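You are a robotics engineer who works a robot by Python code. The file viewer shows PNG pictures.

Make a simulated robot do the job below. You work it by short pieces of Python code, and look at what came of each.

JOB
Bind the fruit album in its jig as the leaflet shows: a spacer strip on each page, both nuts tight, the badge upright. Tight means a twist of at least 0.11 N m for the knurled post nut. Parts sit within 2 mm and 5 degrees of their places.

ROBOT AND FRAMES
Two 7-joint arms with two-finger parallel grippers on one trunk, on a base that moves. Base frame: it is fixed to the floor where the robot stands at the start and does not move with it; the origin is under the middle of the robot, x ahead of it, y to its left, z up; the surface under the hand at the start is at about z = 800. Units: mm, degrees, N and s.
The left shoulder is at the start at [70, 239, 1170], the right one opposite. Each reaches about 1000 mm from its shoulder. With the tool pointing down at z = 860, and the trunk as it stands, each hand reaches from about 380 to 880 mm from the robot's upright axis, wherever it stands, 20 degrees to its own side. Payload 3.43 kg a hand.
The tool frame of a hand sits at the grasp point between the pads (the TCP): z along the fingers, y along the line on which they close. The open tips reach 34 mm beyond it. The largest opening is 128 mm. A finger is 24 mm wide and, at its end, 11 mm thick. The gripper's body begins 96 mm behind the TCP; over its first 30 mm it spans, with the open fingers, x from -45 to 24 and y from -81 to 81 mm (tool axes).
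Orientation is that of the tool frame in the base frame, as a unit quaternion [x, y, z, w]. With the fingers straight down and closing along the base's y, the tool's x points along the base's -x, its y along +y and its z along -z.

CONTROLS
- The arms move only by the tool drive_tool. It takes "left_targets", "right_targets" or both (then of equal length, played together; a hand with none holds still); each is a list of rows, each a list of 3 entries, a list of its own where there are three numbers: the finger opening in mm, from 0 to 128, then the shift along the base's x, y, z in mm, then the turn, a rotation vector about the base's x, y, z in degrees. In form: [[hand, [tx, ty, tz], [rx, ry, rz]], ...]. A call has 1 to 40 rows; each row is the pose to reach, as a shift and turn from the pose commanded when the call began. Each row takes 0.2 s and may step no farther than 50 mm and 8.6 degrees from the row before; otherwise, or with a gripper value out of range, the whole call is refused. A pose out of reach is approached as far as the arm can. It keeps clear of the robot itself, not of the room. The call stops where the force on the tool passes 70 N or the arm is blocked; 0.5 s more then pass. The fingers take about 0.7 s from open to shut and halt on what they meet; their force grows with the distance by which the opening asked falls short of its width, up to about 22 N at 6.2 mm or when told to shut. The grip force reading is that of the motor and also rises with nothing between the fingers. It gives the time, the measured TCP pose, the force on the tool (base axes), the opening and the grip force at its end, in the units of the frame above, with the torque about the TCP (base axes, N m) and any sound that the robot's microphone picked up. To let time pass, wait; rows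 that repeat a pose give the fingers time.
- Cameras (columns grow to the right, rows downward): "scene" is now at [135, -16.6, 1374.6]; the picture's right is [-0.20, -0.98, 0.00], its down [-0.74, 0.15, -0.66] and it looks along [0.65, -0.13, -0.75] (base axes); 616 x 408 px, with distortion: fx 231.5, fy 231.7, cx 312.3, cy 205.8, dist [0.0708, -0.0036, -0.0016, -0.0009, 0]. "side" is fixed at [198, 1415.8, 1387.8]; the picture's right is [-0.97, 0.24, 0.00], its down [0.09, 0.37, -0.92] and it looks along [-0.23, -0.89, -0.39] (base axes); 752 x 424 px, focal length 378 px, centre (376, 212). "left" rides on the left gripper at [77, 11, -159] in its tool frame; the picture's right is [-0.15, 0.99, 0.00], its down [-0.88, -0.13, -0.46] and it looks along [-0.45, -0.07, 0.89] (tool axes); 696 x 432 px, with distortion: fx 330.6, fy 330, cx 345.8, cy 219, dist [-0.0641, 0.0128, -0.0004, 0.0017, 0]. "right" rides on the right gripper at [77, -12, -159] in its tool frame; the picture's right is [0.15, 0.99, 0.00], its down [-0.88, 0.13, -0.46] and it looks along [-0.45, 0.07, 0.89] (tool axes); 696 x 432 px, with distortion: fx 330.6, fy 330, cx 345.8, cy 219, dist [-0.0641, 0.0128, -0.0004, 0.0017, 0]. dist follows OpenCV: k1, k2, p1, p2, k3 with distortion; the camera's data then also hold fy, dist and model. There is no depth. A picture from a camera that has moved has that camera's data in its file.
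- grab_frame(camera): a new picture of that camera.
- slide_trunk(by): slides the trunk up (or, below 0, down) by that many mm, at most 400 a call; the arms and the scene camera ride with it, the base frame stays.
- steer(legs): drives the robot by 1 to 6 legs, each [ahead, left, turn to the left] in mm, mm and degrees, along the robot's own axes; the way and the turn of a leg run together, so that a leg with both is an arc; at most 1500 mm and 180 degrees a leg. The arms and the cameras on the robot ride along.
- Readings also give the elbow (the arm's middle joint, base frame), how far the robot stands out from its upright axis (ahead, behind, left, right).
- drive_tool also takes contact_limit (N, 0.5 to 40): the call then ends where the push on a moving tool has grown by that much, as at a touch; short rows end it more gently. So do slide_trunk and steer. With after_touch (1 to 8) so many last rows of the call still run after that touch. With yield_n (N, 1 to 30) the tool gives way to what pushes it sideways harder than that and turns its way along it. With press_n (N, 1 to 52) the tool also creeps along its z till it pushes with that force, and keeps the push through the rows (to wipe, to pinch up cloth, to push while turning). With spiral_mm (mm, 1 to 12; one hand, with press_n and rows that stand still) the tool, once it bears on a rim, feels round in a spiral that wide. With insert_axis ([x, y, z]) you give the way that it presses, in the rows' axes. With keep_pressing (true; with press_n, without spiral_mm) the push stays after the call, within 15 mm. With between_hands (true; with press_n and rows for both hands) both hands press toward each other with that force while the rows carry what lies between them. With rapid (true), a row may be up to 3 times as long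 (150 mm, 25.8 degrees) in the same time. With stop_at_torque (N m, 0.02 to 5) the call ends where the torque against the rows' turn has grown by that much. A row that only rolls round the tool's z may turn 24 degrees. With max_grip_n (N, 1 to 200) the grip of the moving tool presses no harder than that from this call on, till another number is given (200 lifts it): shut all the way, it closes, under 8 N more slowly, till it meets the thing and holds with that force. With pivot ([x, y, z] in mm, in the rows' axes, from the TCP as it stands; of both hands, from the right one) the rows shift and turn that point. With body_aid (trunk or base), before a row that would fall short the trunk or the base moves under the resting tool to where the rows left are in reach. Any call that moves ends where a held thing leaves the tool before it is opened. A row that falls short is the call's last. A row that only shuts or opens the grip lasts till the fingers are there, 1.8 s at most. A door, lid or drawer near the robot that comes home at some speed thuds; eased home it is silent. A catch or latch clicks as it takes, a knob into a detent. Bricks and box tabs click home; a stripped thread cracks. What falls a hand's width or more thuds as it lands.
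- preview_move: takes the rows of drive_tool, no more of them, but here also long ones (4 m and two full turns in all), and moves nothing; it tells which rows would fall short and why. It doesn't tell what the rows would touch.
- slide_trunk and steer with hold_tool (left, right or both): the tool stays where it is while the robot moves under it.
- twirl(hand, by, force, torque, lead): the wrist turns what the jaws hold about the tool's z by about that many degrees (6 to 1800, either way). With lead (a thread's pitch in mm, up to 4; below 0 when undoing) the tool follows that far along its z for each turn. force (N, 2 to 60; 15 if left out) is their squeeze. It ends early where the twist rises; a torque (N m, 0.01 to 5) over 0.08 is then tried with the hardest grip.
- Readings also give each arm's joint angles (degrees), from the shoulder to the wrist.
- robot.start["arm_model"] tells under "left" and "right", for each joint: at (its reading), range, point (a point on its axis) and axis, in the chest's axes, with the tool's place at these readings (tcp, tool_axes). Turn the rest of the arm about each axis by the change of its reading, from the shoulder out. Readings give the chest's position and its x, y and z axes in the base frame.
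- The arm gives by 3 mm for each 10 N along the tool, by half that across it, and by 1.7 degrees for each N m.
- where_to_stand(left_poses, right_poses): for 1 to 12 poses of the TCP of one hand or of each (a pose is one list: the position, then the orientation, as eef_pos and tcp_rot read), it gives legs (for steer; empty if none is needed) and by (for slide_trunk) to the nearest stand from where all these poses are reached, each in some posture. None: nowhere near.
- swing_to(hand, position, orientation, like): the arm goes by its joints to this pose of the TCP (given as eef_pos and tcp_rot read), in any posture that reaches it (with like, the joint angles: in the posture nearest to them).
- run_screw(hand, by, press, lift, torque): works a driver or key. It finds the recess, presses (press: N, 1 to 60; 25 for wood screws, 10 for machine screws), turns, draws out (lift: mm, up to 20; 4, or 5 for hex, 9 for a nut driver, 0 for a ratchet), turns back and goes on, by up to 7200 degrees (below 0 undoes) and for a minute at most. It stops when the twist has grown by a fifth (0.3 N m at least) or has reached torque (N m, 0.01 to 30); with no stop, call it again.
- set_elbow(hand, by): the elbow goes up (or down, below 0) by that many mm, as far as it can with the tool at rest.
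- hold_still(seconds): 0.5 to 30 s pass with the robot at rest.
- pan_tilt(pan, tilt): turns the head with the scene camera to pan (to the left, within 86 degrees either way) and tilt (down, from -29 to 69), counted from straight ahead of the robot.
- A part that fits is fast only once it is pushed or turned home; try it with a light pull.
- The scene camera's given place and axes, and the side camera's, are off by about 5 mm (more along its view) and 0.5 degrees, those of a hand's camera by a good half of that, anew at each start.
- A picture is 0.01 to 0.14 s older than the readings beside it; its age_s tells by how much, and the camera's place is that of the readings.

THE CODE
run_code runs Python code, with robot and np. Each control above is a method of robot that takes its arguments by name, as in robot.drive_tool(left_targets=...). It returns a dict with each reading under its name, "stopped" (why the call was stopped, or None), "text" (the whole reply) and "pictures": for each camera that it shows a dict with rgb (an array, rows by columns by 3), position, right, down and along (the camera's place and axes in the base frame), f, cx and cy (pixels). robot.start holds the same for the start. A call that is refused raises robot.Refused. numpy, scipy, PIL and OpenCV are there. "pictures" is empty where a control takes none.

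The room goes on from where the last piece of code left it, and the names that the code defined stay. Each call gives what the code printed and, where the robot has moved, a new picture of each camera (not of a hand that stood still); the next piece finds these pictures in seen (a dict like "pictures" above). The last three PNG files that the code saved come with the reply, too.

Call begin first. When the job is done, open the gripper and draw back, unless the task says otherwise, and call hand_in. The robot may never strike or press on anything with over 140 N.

Request:
begin()

```text
The code runs in /workdir/runs/start0.
time_s: 0.0
left_eef_pos: [647.3, 146.6, 1133.4]
left_tcp_rot: [0.0, 1.0, 0.0, -0.001]
left_force: [0.1, -0.1, 0.2]
left_torque: [0.01, 0.02, 0.0]
left_grip_width: 128.0
left_gripper_force: 0.0
left_joint angles: [99.0, 26.4, -72.4, 84.6, -83.6, 112.0, -119.3]
left_elbow: [458.8, 400.2, 1243.3]
right_eef_pos: [451.9, -262.6, 1127.5]
right_tcp_rot: [-0.001, 1.0, 0.0, -0.001]
right_force: [-0.2, 0.1, 0.3]
right_torque: [0.0, -0.02, -0.04]
right_grip_width: 128.0
right_gripper_force: 0.0
right_joint angles: [94.9, 50.3, -60.4, 124.0, -67.3, 115.1, -100.4]
right_elbow: [362.6, -549.8, 1209.3]
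trunk travel left (down, up): [-650.0, 290.0]
robot x, y, heading: [0.5, -0.7, 0.2]
stands out: [701.0, 299.0, 484.0, 633.0]
chest position: [5.1, -1.5, 1169.7]
chest axes: [[1.0, 0.0, -0.0043], [0.0, 1.0, 0.0006], [0.0043, -0.0006, 1.0]]
head pan, tilt: [-11.3, 48.6]
at 0 s; pictures: scene, right, left, side
```

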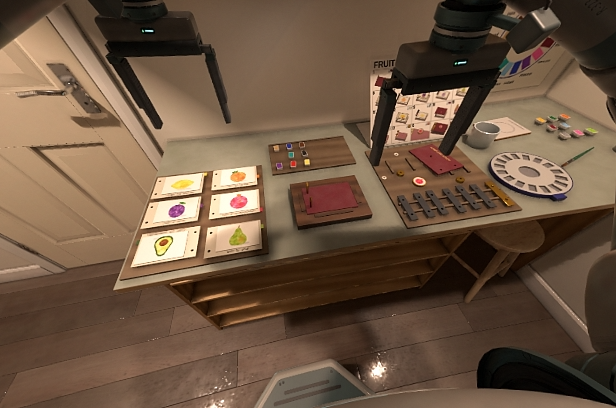

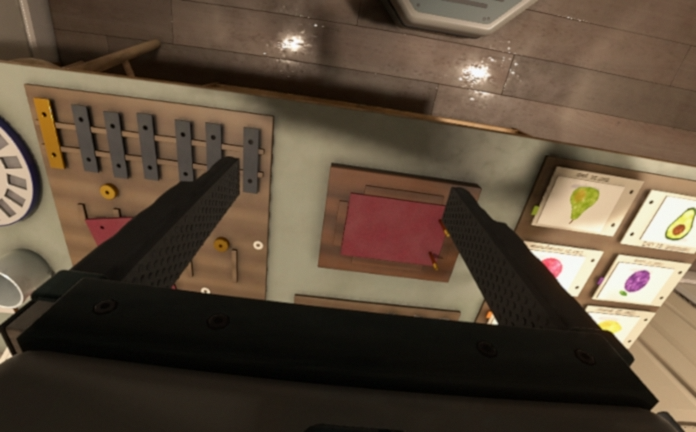

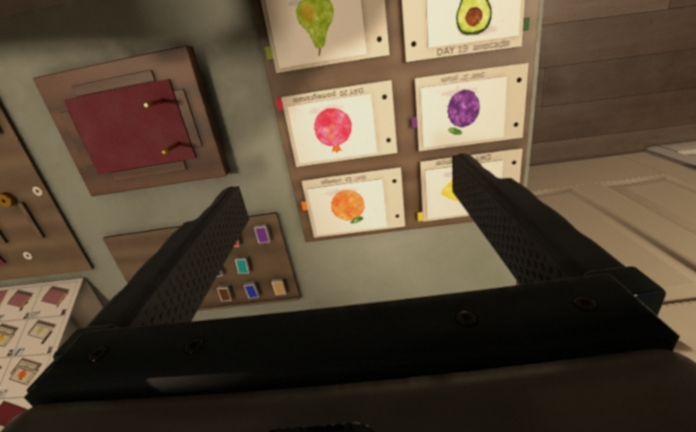

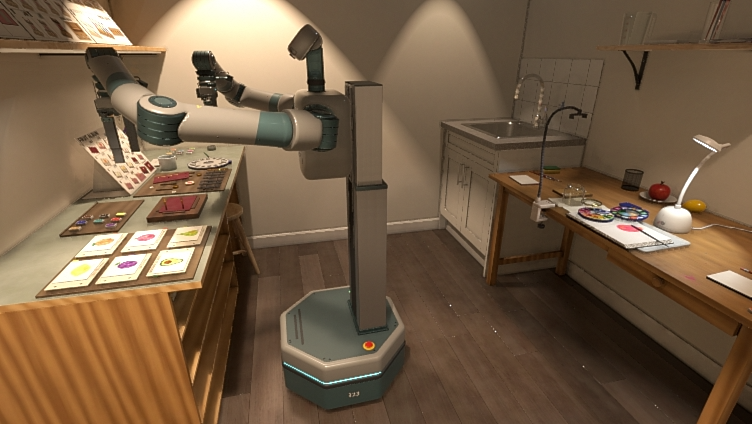

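```python
import numpy as np, cv2, os, json
from PIL import Image
print(robot.start.keys())
for k,v in robot.start['pictures'].items():
    print(k,{a:(b if a!='rgb' else b.shape) for a,b in v.items()})
print(robot.start['arm_model'])
print(os.listdir('.'))
im=robot.start['pictures']['scene']['rgb']
Image.fromarray(im[40:300,100:600]).resize((1500,780),Image.LANCZOS).save('a.png')
print([x for x in dir(robot) if not x.startswith('_')])
```

```text
dict_keys(['stopped', 'text', 'time_s', 'left_eef_pos', 'left_tcp_rot', 'left_force', 'left_torque', 'left_grip_width', 'left_gripper_force', 'left_joint angles', 'left_elbow', 'right_eef_pos', 'right_tcp_rot', 'right_force', 'right_torque', 'right_grip_width', 'right_gripper_force', 'right_joint angles', 'right_elbow', 'trunk travel left (down, up)', 'robot x, y, heading', 'stands out', 'chest position', 'chest axes', 'head pan, tilt', 'pictures', 'arm_model'])
scene {'position': array([ 135. ,  -16.6, 1374.6]), 'right': array([-1.957e-01, -9.807e-01,  2.000e-04]), 'down': array([-0.7385,  0.1472, -0.658 ]), 'along': array([ 0.6452, -0.1289, -0.753 ]), 'f': 231.5, 'cx': 312.3, 'cy': 205.8, 'fy': 231.7, 'dist': array([ 0.0708, -0.0036, -0.0016, -0.0009,  0.    ]), 'model': 'radial', 'age_s': 0.026, 'rgb': (408, 616, 3)}
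right {'position': array([ 374.3, -274.8, 1287.5]), 'right': array([-0.1473,  0.9891, -0.    ]), 'down': array([0.8811, 0.1312, 0.4545]), 'along': array([ 0.4495,  0.0669, -0.8908]), 'f': 330.6, 'cx': 345.8, 'cy': 219.0, 'fy': 330.0, 'dist': array([-0.0641,  0.0128, -0.0004,  0.0017,  0.    ]), 'model': 'radial', 'age_s': 0.047, 'rgb': (432, 696, 3)}
left {'position': array([ 569.1,  158.4, 1293.1]), 'right': array([0.1455, 0.9894, 0.001 ]), 'down': array([ 0.8816, -0.1302,  0.4537]), 'along': array([ 0.4491, -0.0651, -0.8912]), 'f': 330.6, 'cx': 345.8, 'cy': 219.0, 'fy': 330.0, 'dist': array([-0.0641,  0.0128, -0.0004,  0.0017,  0.    ]), 'model': 'radial', 'age_s': 0.054, 'rgb': (432, 696, 3)}
side {'position': array([ 198. , 1415.8, 1387.8]), 'right': array([-0.9696,  0.2446,  0.    ]), 'down': array([ 0.0945,  0.3748, -0.9223]), 'along': array([-0.2256, -0.8943, -0.3866]), 'f': 378.5, 'cx': 376.0, 'cy': 212.0, 'age_s': 0.026, 'rgb': (424, 752, 3)}
{'left': {'at': [99.02, 26.38, -72.42, 84.65, -83.61, 112.01, -119.28], 'range': [[-66.0, 170.0], [-23.0, 147.0], [-147.0, 147.0], [2.0, 144.0], [-164.0, 164.0], [-115.0, 115.0], [-172.0, 172.0]], 'point': [[65.0, 164.0, 0.5], [65.0, 240.2, 0.5], [178.6, 297.3, 19.0], [455.8, 402.7, 74.1], [531.9, 332.7, 118.5], [635.0, 147.6, 205.1], [635.4, 147.5, 150.1]], 'axis': [[0.0, -1.0, 0.0006], [-0.161, 0.0006, 0.9869], [-0.8842, -0.4445, -0.144], [0.2859, -0.2711, -0.9191], [-0.4504, 0.8086, -0.3786], [0.8724, 0.4888, 0.0061], [-0.0074, 0.0006, 1.0]], 'slides': [False, False, False, False, False, False, False], 'tcp': [636.8, 147.4, -30.8], 'tool_axes': [[-1.0, 0.0003, -0.0074], [0.0003, 1.0, -0.0006], [0.0074, -0.0006, -1.0]]}, 'right': {'at': [94.93, 50.26, -60.45, 123.95, -67.31, 115.1, -100.38], 'range': [[-66.0, 170.0], [-23.0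, 147.0], [-147.0, 147.0], [2.0, 144.0], [-164.0, 164.0], [-115.0, 115.0], [-172.0, 172.0]], 'point': [[65.0, -162.6, 0.7], [65.0, -238.7, 0.8], [146.8, -337.5, 8.3], [358.0, -550.0, 43.7], [403.9, -464.7, 101.1], [440.5, -260.7, 198.3], [440.9, -260.7, 143.3]], 'axis': [[0.0, -1.0, 0.0006], [0.0902, -0.0006, -0.9959], [0.6367, -0.7689, 0.0582], [-0.4562, -0.3148, 0.8323], [0.1601, 0.8911, 0.4247], [-0.9836, 0.1802, -0.0074], [0.0074, -0.0007, -1.0]], 'slides': [False, False, False, False, False, False, False], 'tcp': [442.2, -260.9, -37.7], 'tool_axes': [[-1.0, 0.0001, -0.0074], [0.0001, 1.0, -0.0007], [0.0074, -0.0007, -1.0]]}}
['now.json', '.link', '.new', '.mark', '.shown', 'printed.txt', 'pics']
['Refused', 'start']
at 0 s; pictures: a.png
```

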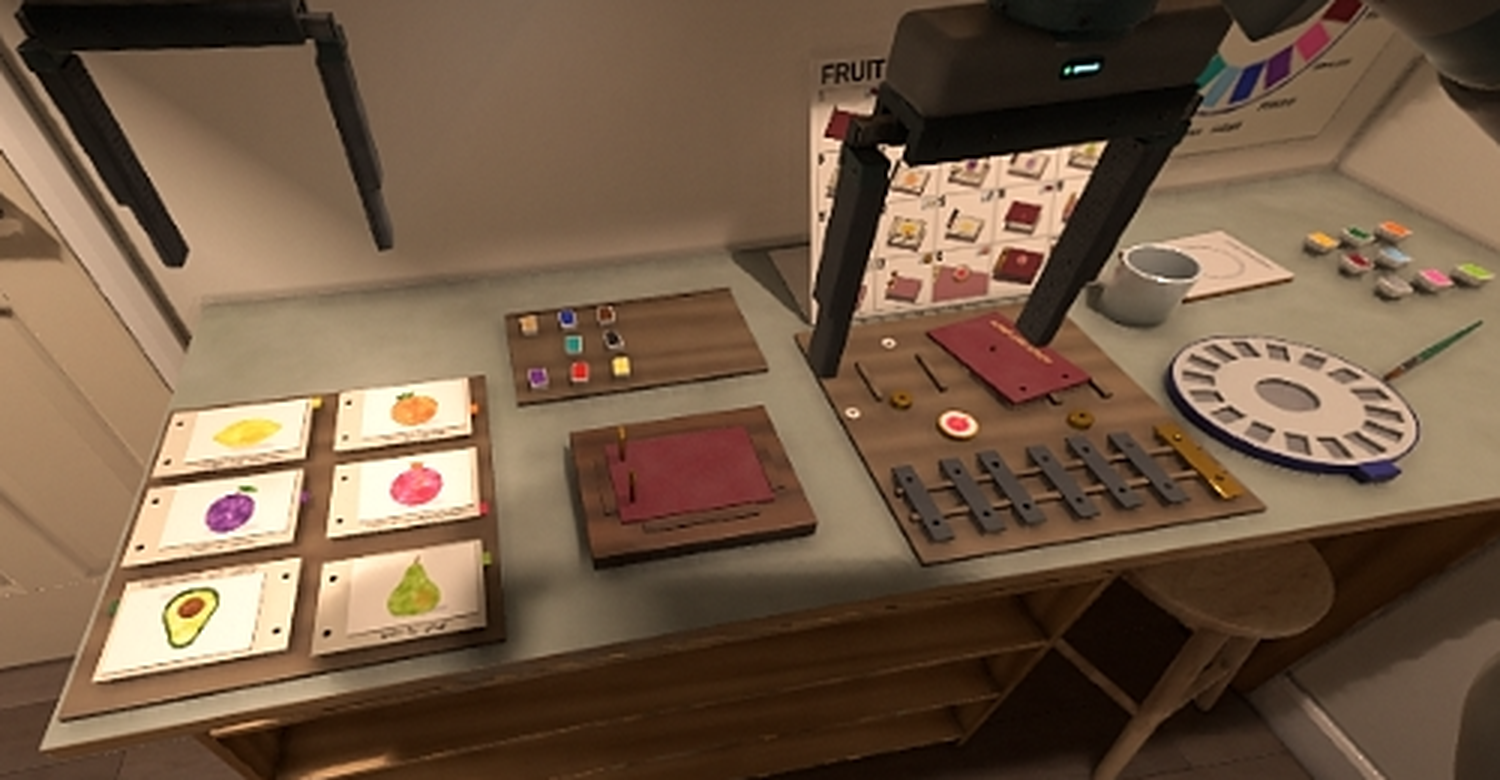

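```python
helpers = r'''
import numpy as np, cv2
from PIL import Image
from scipy.spatial.transform import Rotation as Rot, Slerp
np.set_printoptions(precision=2,suppress=True,linewidth=160)
def Kd(c):
    K=np.array([[c['f'],0,c['cx']],[0,c.get('fy',c['f']),c['cy']],[0,0,1.]])
    return K,np.array(c.get('dist',np.zeros(5)),float)
def Rc(c):
    M=np.array([c['right'],c['down'],c['along']],float).T
    u,s,vt=np.linalg.svd(M); return u@vt
def ray(c,uv):
    K,d=Kd(c)
    p=cv2.undistortPointsIter(np.array(uv,float).reshape(-1,1,2),K,d,None,None,(3,50,1e-9)).reshape(-1,2)
    v=np.c_[p,np.ones(len(p))]@Rc(c).T
    return v/np.linalg.norm(v,axis=1)[:,None]
def onz(c,uv,z):
    v=ray(c,uv); o=np.array(c['position'],float)
    r=o+v*((z-o[2])/v[:,2])[:,None]
    return r[0] if np.ndim(uv)==1 else r
def proj(c,P):
    K,d=Kd(c); Q=(np.array(P,float).reshape(-1,3)-c['position'])@Rc(c)
    r=cv2.projectPoints(Q,np.zeros(3),np.zeros(3),K,d)[0].reshape(-1,2)
    return r[0] if np.ndim(P)==1 else r
def tri(obs):
    A=np.zeros((3,3));b=np.zeros(3)
    for c,uv in obs:
        v=ray(c,uv)[0];M=np.eye(3)-np.outer(v,v);A+=M;b+=M@c['position']
    p=np.linalg.solve(A,b)
    return p,[np.round(proj(c,p)-uv,1) for c,uv in obs]
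def crop(c,x0,y0,x1,y1,s=3,name='a.png',grid=0,gain=1.0):
    im=c['rgb'] if isinstance(c,dict) else c
    o=cv2.resize(np.ascontiguousarray(im[y0:y1,x0:x1]),None,fx=s,fy=s,interpolation=cv2.INTER_CUBIC)
    if gain!=1: o=(255*(o/255.)**(1/gain)).astype(np.uint8)
    if grid:
        for x in range((x0//grid+1)*grid,x1,grid):
            X=int((x-x0+.5)*s);cv2.line(o,(X,0),(X,8),(0,255,255),1);cv2.putText(o,str(x),(X-12,20),0,.4,(0,255,255),1)
        for y in range((y0//grid+1)*grid,y1,grid):
            Y=int((y-y0+.5)*s);cv2.line(o,(0,Y),(8,Y),(0,255,255),1);cv2.putText(o,str(y),(10,Y+4),0,.4,(0,255,255),1)
    if name: Image.fromarray(o).save(name)
    return o
'''
open('/workdir/h1.py','w').write(helpers); exec(helpers)
sc=robot.start['pictures']['scene']
def A(x,y): return (100+x/3,40+y/3)
for n,p in dict(jigFL=(595,558),jigFR=(817,522),jigBL=(568,432),jigBR=(765,405),pbFL=(920,563),pbFR=(1265,511),pbBL=(795,337),leafL=(815,322),leafR=(1040,295),pgFL=(60,718),pgFR=(505,638),pgBR=(485,376),pgBL=(172,410),tabFL=(42,750),tabBL=(202,300),tabB2=(730,250)).items():
    print(n,onz(sc,A(*p),805))
```

```text
jigFL [551.58 -56.64 805.  ]
jigFR [ 552.23 -293.25  805.  ]
jigBL [739.77 -54.2  805.  ]
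jigBR [ 739.77 -297.72  805.  ]
pbFL [ 482.67 -373.71  805.  ]
pbFR [ 478.47 -739.52  805.  ]
pbBL [ 863.09 -379.93  805.  ]
leafL [ 889.81 -418.18  805.  ]
leafR [ 882.03 -744.88  805.  ]
pgFL [479.22 396.7  805.  ]
pgFR [478.14  38.7  805.  ]
pgBR [862.25  35.66 805.  ]
pgBL [863.8  397.16 805.  ]
tabFL [453.53 400.8  805.  ]
tabBL [1096.29  406.18  805.  ]
tabB2 [1095.27 -356.19  805.  ]
at 0 s; pictures: none, as the robot has not moved
```

```python
helpers2 = r'''
R0=np.diag([-1.,1,-1])
def Rz(a): return Rot.from_euler('z',a,degrees=True).as_matrix()
def Ry(a): return Rot.from_euler('y',a,degrees=True).as_matrix()
def Rx(a): return Rot.from_euler('x',a,degrees=True).as_matrix()
S={'last':robot.start,'grip':{'left':128,'right':128}}
def upd(r):
    if 'left_eef_pos' in r: S['last']=r
    return r
def pos(h): return np.array(S['last'][h+'_eef_pos'],float)
def rot(h): return Rot.from_quat(S['last'][h+'_tcp_rot']).as_matrix()
def rv(R): return Rot.from_matrix(R).as_rotvec(degrees=True)
def st(h,r=None):
    r=r or S['last']
    print(h,'t=%.1f'%r['time_s'],'p',np.array(r[h+'_eef_pos']),'rv',rv(Rot.from_quat(r[h+'_tcp_rot']).as_matrix()@R0.T),'F',np.array(r[h+'_force']),'T',np.array(r[h+'_torque']),'w',r[h+'_grip_width'],'gf',r[h+'_gripper_force'],'stop:',r.get('stopped'))
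    for l in r['text'].split('\n'):
        if 'sound' in l.lower() or 'heard' in l.lower(): print('   ',l)
def mkrows(dp,dr,g,step=40,astep=7,n=None):
    dp=np.array(dp,float);dr=np.array(dr,float)
    if n is None: n=max(1,int(np.ceil(max(np.linalg.norm(dp)/step,np.linalg.norm(dr)/astep))))
    return [[float(g),list(map(float,dp*i/n)),list(map(float,dr*i/n))] for i in range(1,n+1)]
def drive(h,rows,**k):
    r=upd(robot.drive_tool(**{h+'_targets':rows},**k)); S['grip'][h]=rows[-1][0]; return r
def rel(h,dp=(0,0,0),dr=(0,0,0),g=None,step=40,astep=7,hold=0,n=None,quiet=False,**k):
    g=S['grip'][h] if g is None else g
    rows=mkrows(dp,dr,g,step,astep,n)
    rows+= [rows[-1]]*hold
    r=drive(h,rows,**k)
    if not quiet: st(h)
    return r
def goto(h,p=None,R=None,**k):
    dp=np.zeros(3) if p is None else np.array(p,float)-pos(h)
    dr=np.zeros(3) if R is None else rv(R@rot(h).T)
    return rel(h,dp,dr,**k)
def prev(h,p,R):
    dp=np.array(p,float)-pos(h);dr=rv(R@rot(h).T)
    r=robot.preview_move(**{h+'_targets':mkrows(dp,dr,S['grip'][h])}); print(r['text']); return r
def grab(c):
    r=robot.grab_frame(camera=c); return r['pictures'][c]
'''
open('/workdir/h2.py','w').write(helpers2); exec(helpers2)
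sd=robot.start['pictures']['side']
print(tri([(sc,(370.3,58.3)),(sd,(78,140))]))
crop(sd,40,90,280,320,4,'a.png',20)
prev('right',(740,-560,1080),Ry(-30)@R0)
```

```text
(array([1017.58, -401.84, 1069.25]), [array([-0.5,  4.6]), array([-2., -3.])])
every row is in reach
at 0 s; pictures: scene, side, a.png
```

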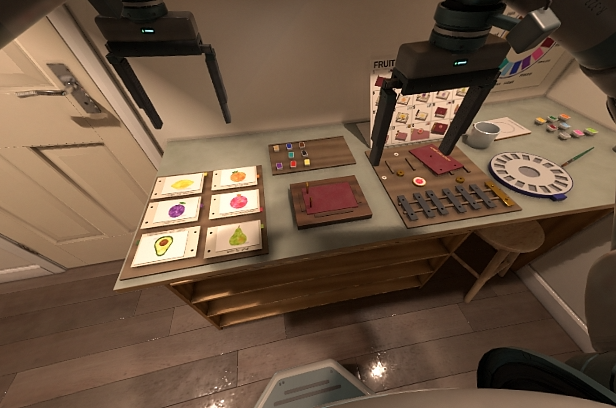

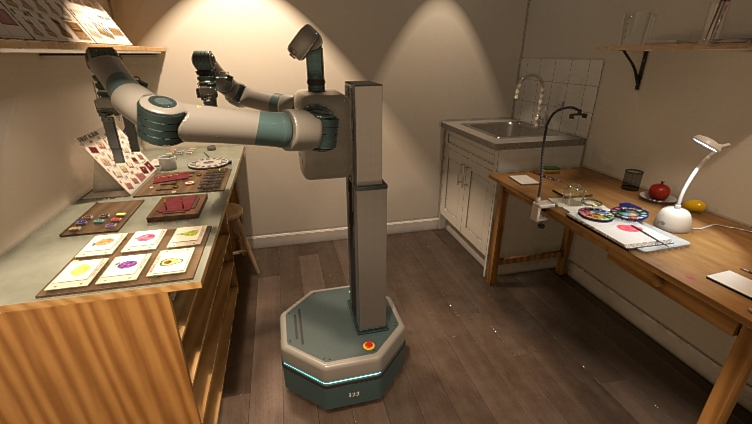

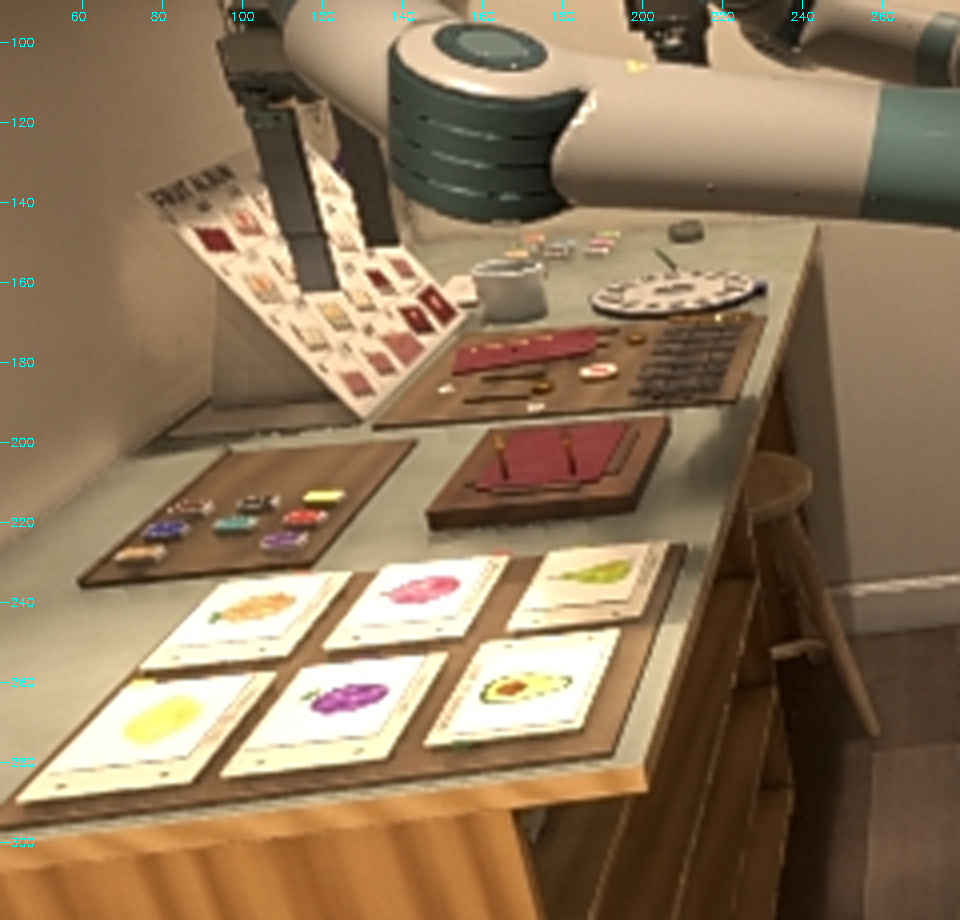

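```python
r=goto('right',(780,-560,1080),Ry(-35)@R0)
print(r['text'])
c=grab('right')
Image.fromarray(c['rgb'][::-1,::-1]).resize((1392,864),Image.LANCZOS).save('a.png')
```

```text
right t=3.8 p [ 777.6 -561.5 1079.2] rv [  0.   -35.17   0.  ] F [-0.6 -0.6  0.3] T [-0.02 -0.02 -0.02] w 128.0 gf 0.1 stop: None
time_s: 3.8
left_eef_pos: [647.0, 146.4, 1133.4]
left_tcp_rot: [0.0, 1.0, 0.001, -0.001]
left_force: [0.4, -0.6, 0.5]
left_torque: [-0.03, 0.01, 0.02]
left_grip_width: 128.0
left_gripper_force: 0.0
left_joint angles: [99.0, 26.4, -72.4, 84.7, -83.5, 112.1, -119.2]
left_elbow: [458.8, 400.2, 1243.3]
right_eef_pos: [777.6, -561.5, 1079.2]
right_tcp_rot: [0.0, 0.953, 0.0, 0.302]
right_force: [-0.6, -0.6, 0.3]
right_torque: [-0.02, -0.02, -0.02]
right_grip_width: 128.0
right_gripper_force: 0.1
right_joint angles: [91.6, 59.8, -74.7, 72.3, -101.8, 71.6, -167.9]
right_elbow: [310.8, -592.0, 1187.0]
right joints allow a turn about the tool's z of: [340.0, 0.0]
trunk travel left (down, up): [-650.0, 290.0]
robot x, y, heading: [0.5, -0.7, 0.2]
stands out: [807.0, 299.0, 484.0, 670.0]
chest position: [5.0, -1.8, 1170.0]
chest axes: [[1.0, 0.0, -0.0045], [0.0, 1.0, 0.0013], [0.0045, -0.0013, 1.0]]
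head pan, tilt: [-11.3, 48.6]
at 4 s; pictures: scene, right, side, a.png
```

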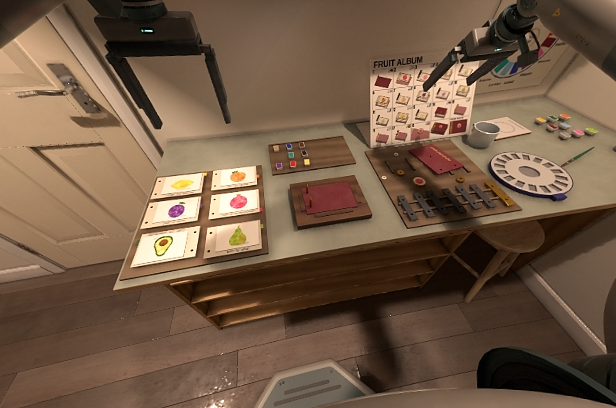

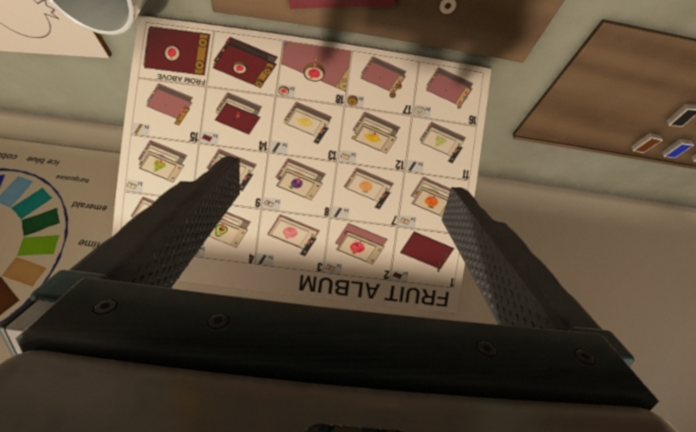

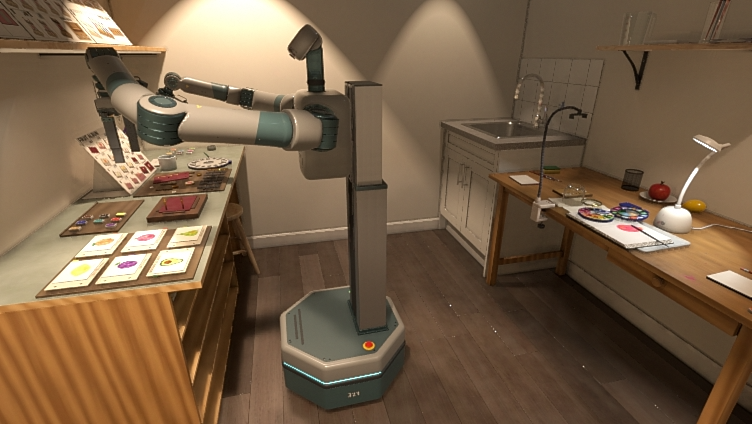

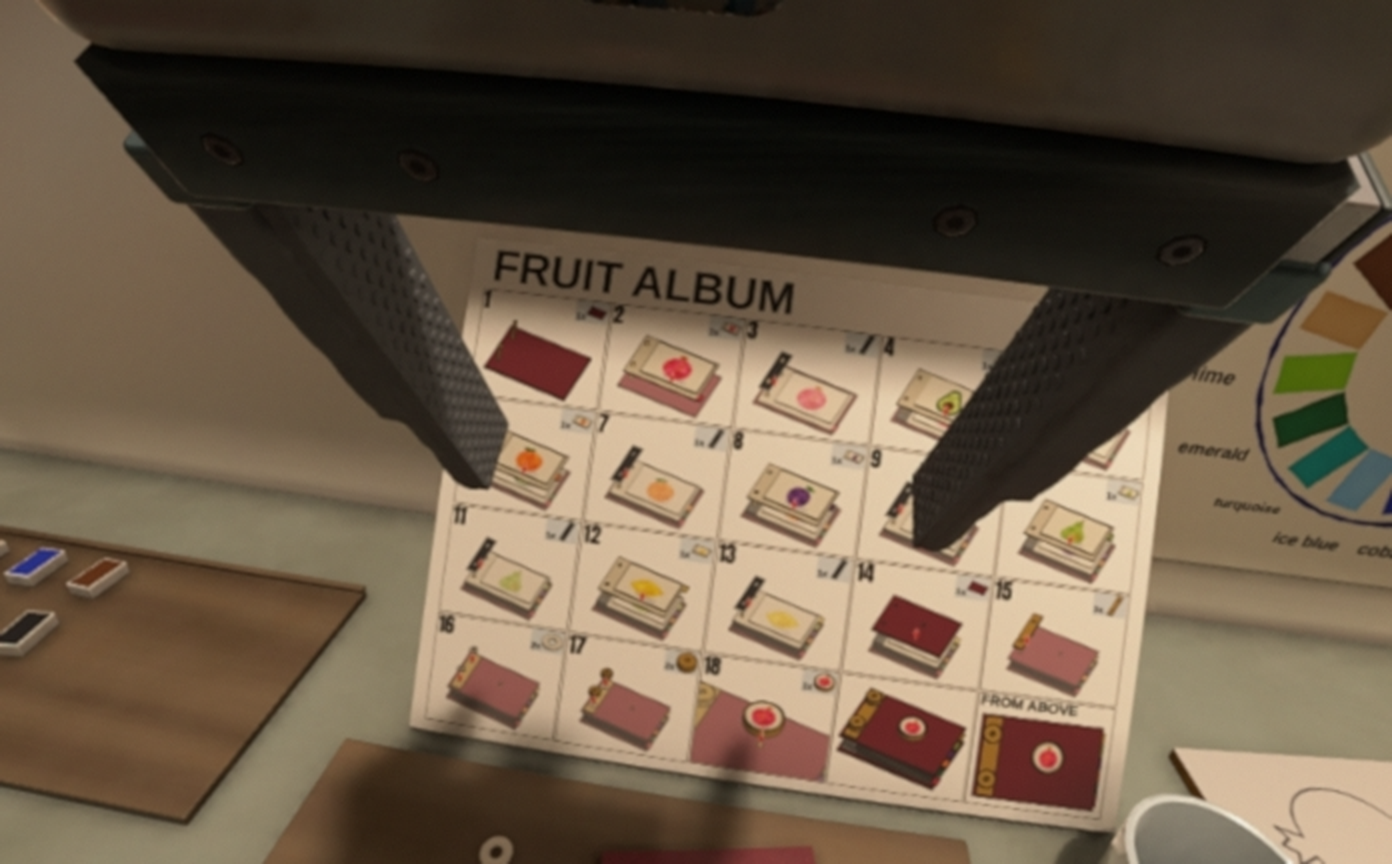

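```python
sc=seen['scene']; c=seen['right']
def U(x,y,s=2): return (696-(x+.5)/s-.5, 432-(y+.5)/s-.5)
crop(sc,350,30,510,170,6,'a.png',10)
for n,a,b in [('TL',(478,236),(368.5,55)),('BL',(411,727),(371,147.5)),('BR',(1113,829),(467,136))]:
    print(n,tri([(c,U(*a)),(sc,b)]), onz(c,U(*a),803))
print(c['position'])
```

```text
TL (array([1022.47, -395.2 , 1077.8 ]), [array([-1.3, 10.6]), array([-0.6,  4.6])]) [2057.2    70.85  803.  ]
BL (array([ 856.57, -402.88,  822.03]), [array([0.6, 5.5]), array([0.7, 1.4])]) [ 862.39 -397.98  803.  ]
BR (array([ 853.98, -807.8 ,  822.57]), [array([0.4, 0.4]), array([0.1, 0.1])]) [ 866.79 -821.56  803.  ]
[ 621.2 -572.4 1165.8]
at 4 s; pictures: a.png
```

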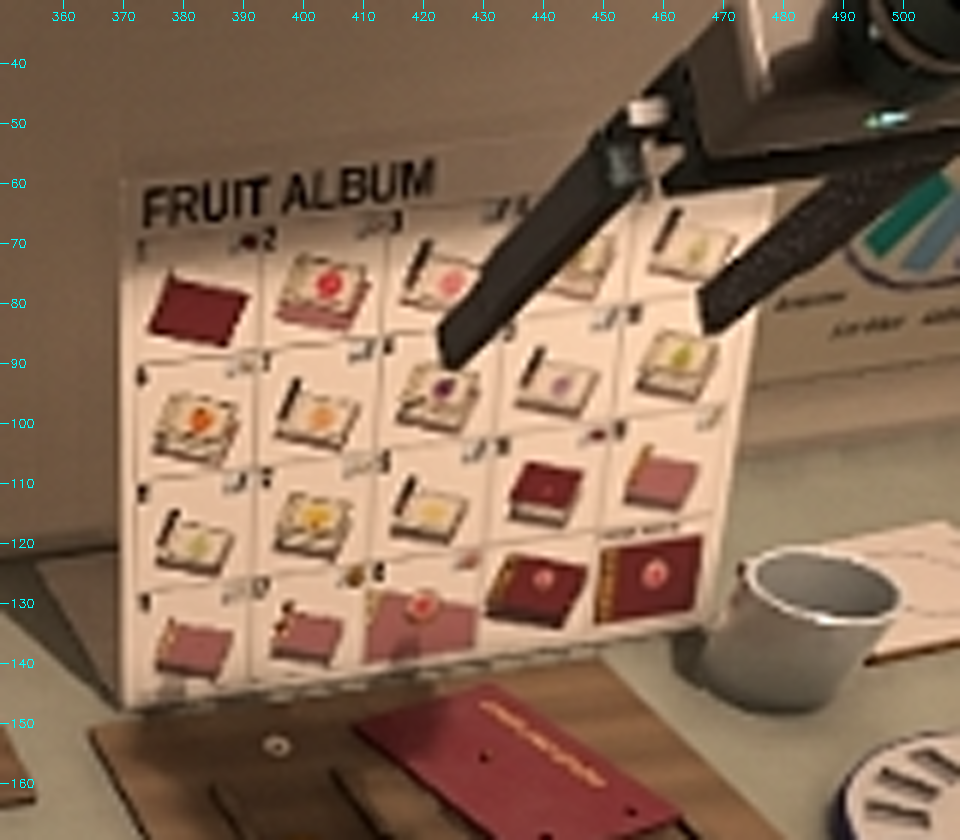

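```python
v=ray(c,U(478,236))[0]; o=c['position']; print(o+v*(-400-o[1])/v[1])
# plane fit with rectangle
from scipy.optimize import least_squares
pts=np.array([U(478,236),U(411,727),U(1113,829)])
def f(x):
    x0,y0,W,H,a=x
    P=np.array([[x0+H*np.cos(a),y0,805+H*np.sin(a)],[x0,y0,805],[x0,y0-W,805]])
    return np.r_[(proj(c,P)-pts).ravel(),(proj(sc,P[:2])-[(369.3,59),(370.3,147.5)]).ravel(),(proj(sd,P[:2])-[(74,138),(130,194)]).ravel()]
s=least_squares(f,[862,-400,415,330,1]);print(s.x,np.degrees(s.x[4]),s.fun)
print(robot.where_to_stand(right_poses=[[900,-560,1010,0,0.953,0,0.302]])['text'])
```

```text
[1006.07 -400.   1068.56]
[ 864.48 -396.97  422.72  304.43    1.04] 59.831863171122144 [-1.47  1.86  0.18  2.64  0.09 -0.74 -0.99  4.24 -1.48  4.    1.58 -0.55  2.82  0.38]
legs: [[150.0, -75.0, 0.0]]
by: 0.0
at 4 s; pictures: scene, side
```

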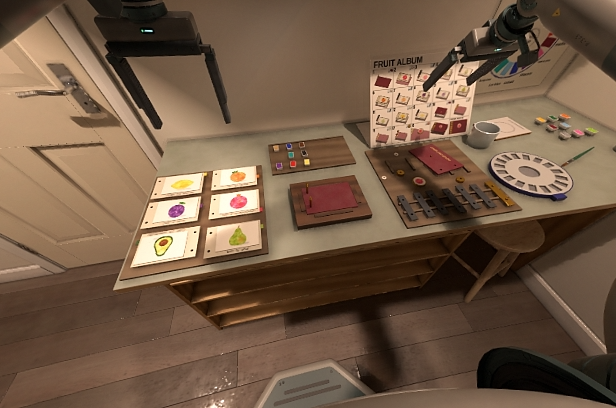

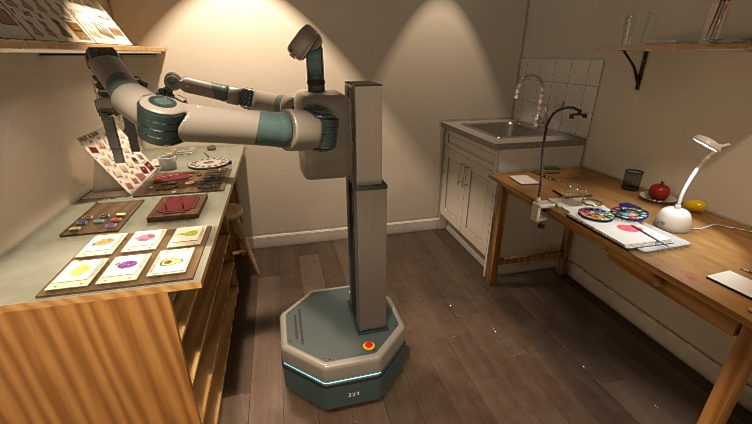

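```python
goto('right',(700,-440,1090),Ry(-35)@R0)
r=upd(robot.steer(legs=[[60,-175,0]])); print(r['text'])
def off(p): return -0.866*(p[0]-864)+0.5*(p[2]-805)
def leafpose(u,y,pitch=50,gap=60):
    R=Ry(-pitch)@R0
    tip=np.array([864+0.5*u-0.866*gap,y,805+0.866*u+0.5*gap])
    return tip-34*R[:,2],R
for u,y in [(120,-720),(120,-500),(260,-500),(260,-720)]:
    p,R=leafpose(u,y);print(p);prev('right',p,R)
```

```text
right t=5.7 p [ 699.3 -439.1 1093.7] rv [  0.   -35.17   0.  ] F [-0.1 -0.1 -0.4] T [-0.01 -0.02  0.04] w 128.0 gf 0.1 stop: None
time_s: 7.1
left_eef_pos: [705.9, -44.3, 1133.7]
left_tcp_rot: [0.003, 1.0, 0.004, -0.002]
left_force: [0.2, -0.7, -0.3]
left_torque: [0.05, 0.02, 0.0]
left_grip_width: 128.0
left_gripper_force: 0.0
left_joint angles: [98.4, 27.0, -72.5, 85.6, -83.8, 111.6, -119.1]
left_elbow: [518.9, 223.0, 1242.7]
right_eef_pos: [756.4, -627.5, 1094.2]
right_tcp_rot: [0.003, 0.955, 0.003, 0.298]
right_force: [0.2, -0.5, -1.0]
right_torque: [0.06, 0.0, 0.07]
right_grip_width: 128.0
right_gripper_force: 0.1
right_joint angles: [91.7, 63.7, -73.9, 101.7, -107.0, 79.2, -142.5]
right_elbow: [343.4, -793.4, 1193.4]
trunk travel left (down, up): [-657.0, 283.0]
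robot x, y, heading: [57.8, -181.1, -0.6]
stands out: [729.0, 299.0, 481.0, 696.0]
chest position: [65.7, -189.9, 1177.0]
chest axes: [[1.0, -0.006, -0.006], [0.006, 1.0, 0.0066], [0.006, -0.0067, 1.0]]
head pan, tilt: [-11.3, 48.6]
[ 845.99 -720.    960.77]
every row is in reach
[ 845.99 -500.    960.77]
every row is in reach
[ 915.99 -500.   1082.01]
every row is in reach
[ 915.99 -720.   1082.01]
every row is in reach
at 7 s; pictures: scene, right, left, side
```

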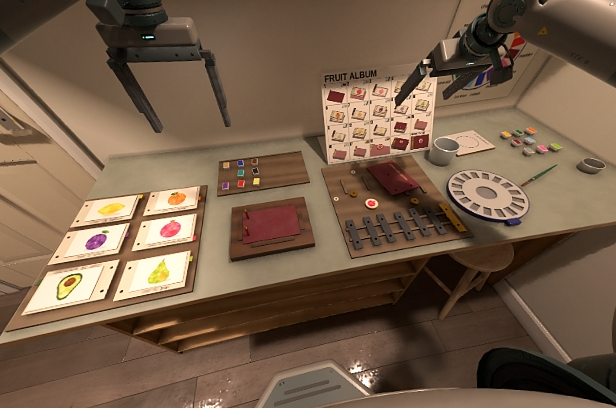

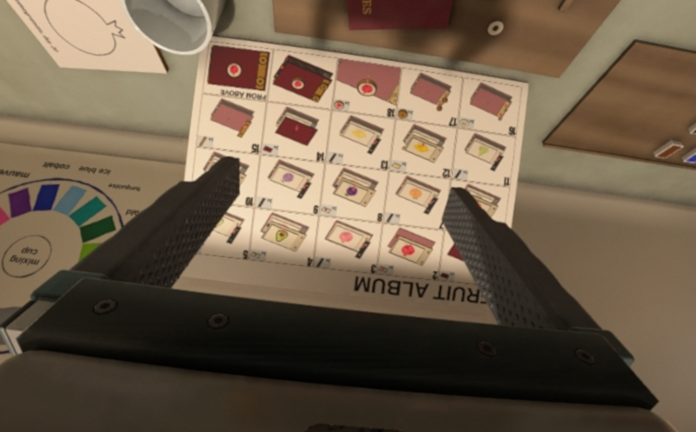

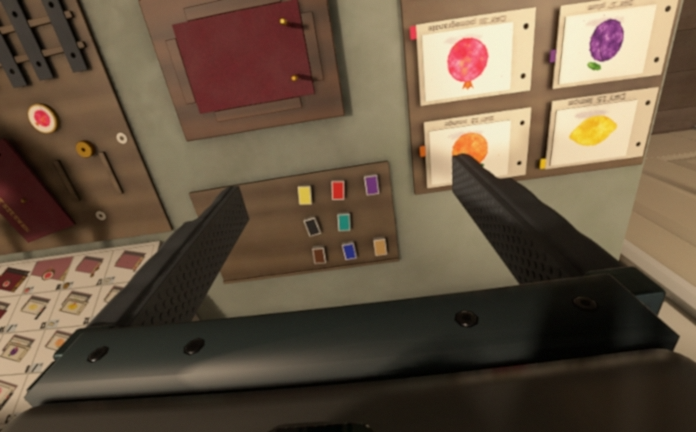

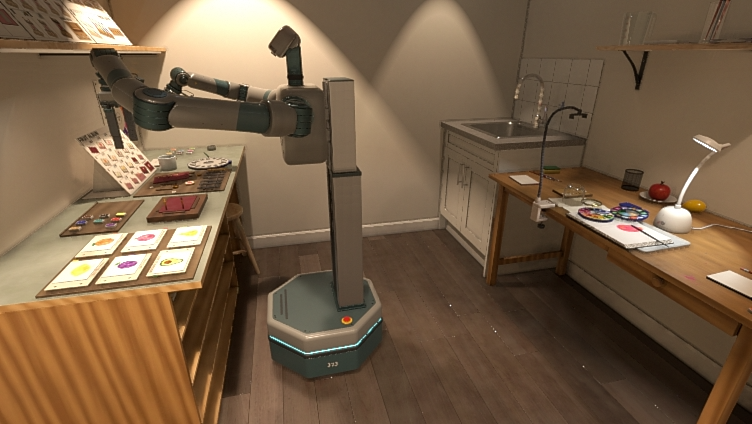

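```python
L=[]
for u,y in [(130,-700),(130,-510),(270,-510),(270,-700)]:
    p,R=leafpose(u,y,50,55)
    goto('right',p,R,step=25,hold=2)
    L.append(grab('right'))
def rect(c,u0,u1,y0,y1,s=4):
    uu,yy=np.meshgrid(np.arange(u1,u0,-1/s),np.arange(y0,y1,-1/s),indexing='ij')
    P=np.stack([864+0.5*uu,yy,805+0.866*uu],-1).reshape(-1,3)
    m=proj(c,P).reshape(uu.shape+(2,)).astype(np.float32)
    return cv2.remap(c['rgb'],m[...,0],m[...,1],cv2.INTER_CUBIC)
Image.fromarray(rect(L[0],-5,150,-570,-830,6)).save('a.png')
Image.fromarray(rect(L[1],-5,150,-390,-650,6)).save('b.png')
Image.fromarray(np.hstack([rect(L[2],120,300,-390,-610,4),rect(L[3],120,300,-610,-830,4)])).save('c.png')
```

```text
right t=9.3 p [ 850.8 -698.   968.5] rv [  0.  -49.9   0. ] F [ 0.5  0.  -0.2] T [ 0.01  0.01 -0.01] w 128.0 gf 0.1 stop: None
right t=11.7 p [ 857.5 -508.6  966.9] rv [ -0.36 -50.57  -0.24] F [-0.4  0.6 -0.8] T [0.   0.01 0.  ] w 128.0 gf 0.2 stop: None
right t=13.6 p [ 923.9 -510.6 1087.8] rv [  0.12 -49.54   0.24] F [0.3 0.  0.9] T [0.01 0.03 0.02] w 128.0 gf 0.0 stop: None
right t=15.8 p [ 930.2 -700.7 1088.6] rv [  0.12 -49.95   0.  ] F [0.4 0.  0.8] T [ 0.01 -0.03  0.  ] w 128.0 gf 0.1 stop: None
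at 16 s; pictures: scene, right, left, side, a.png, b.png, c.png
```

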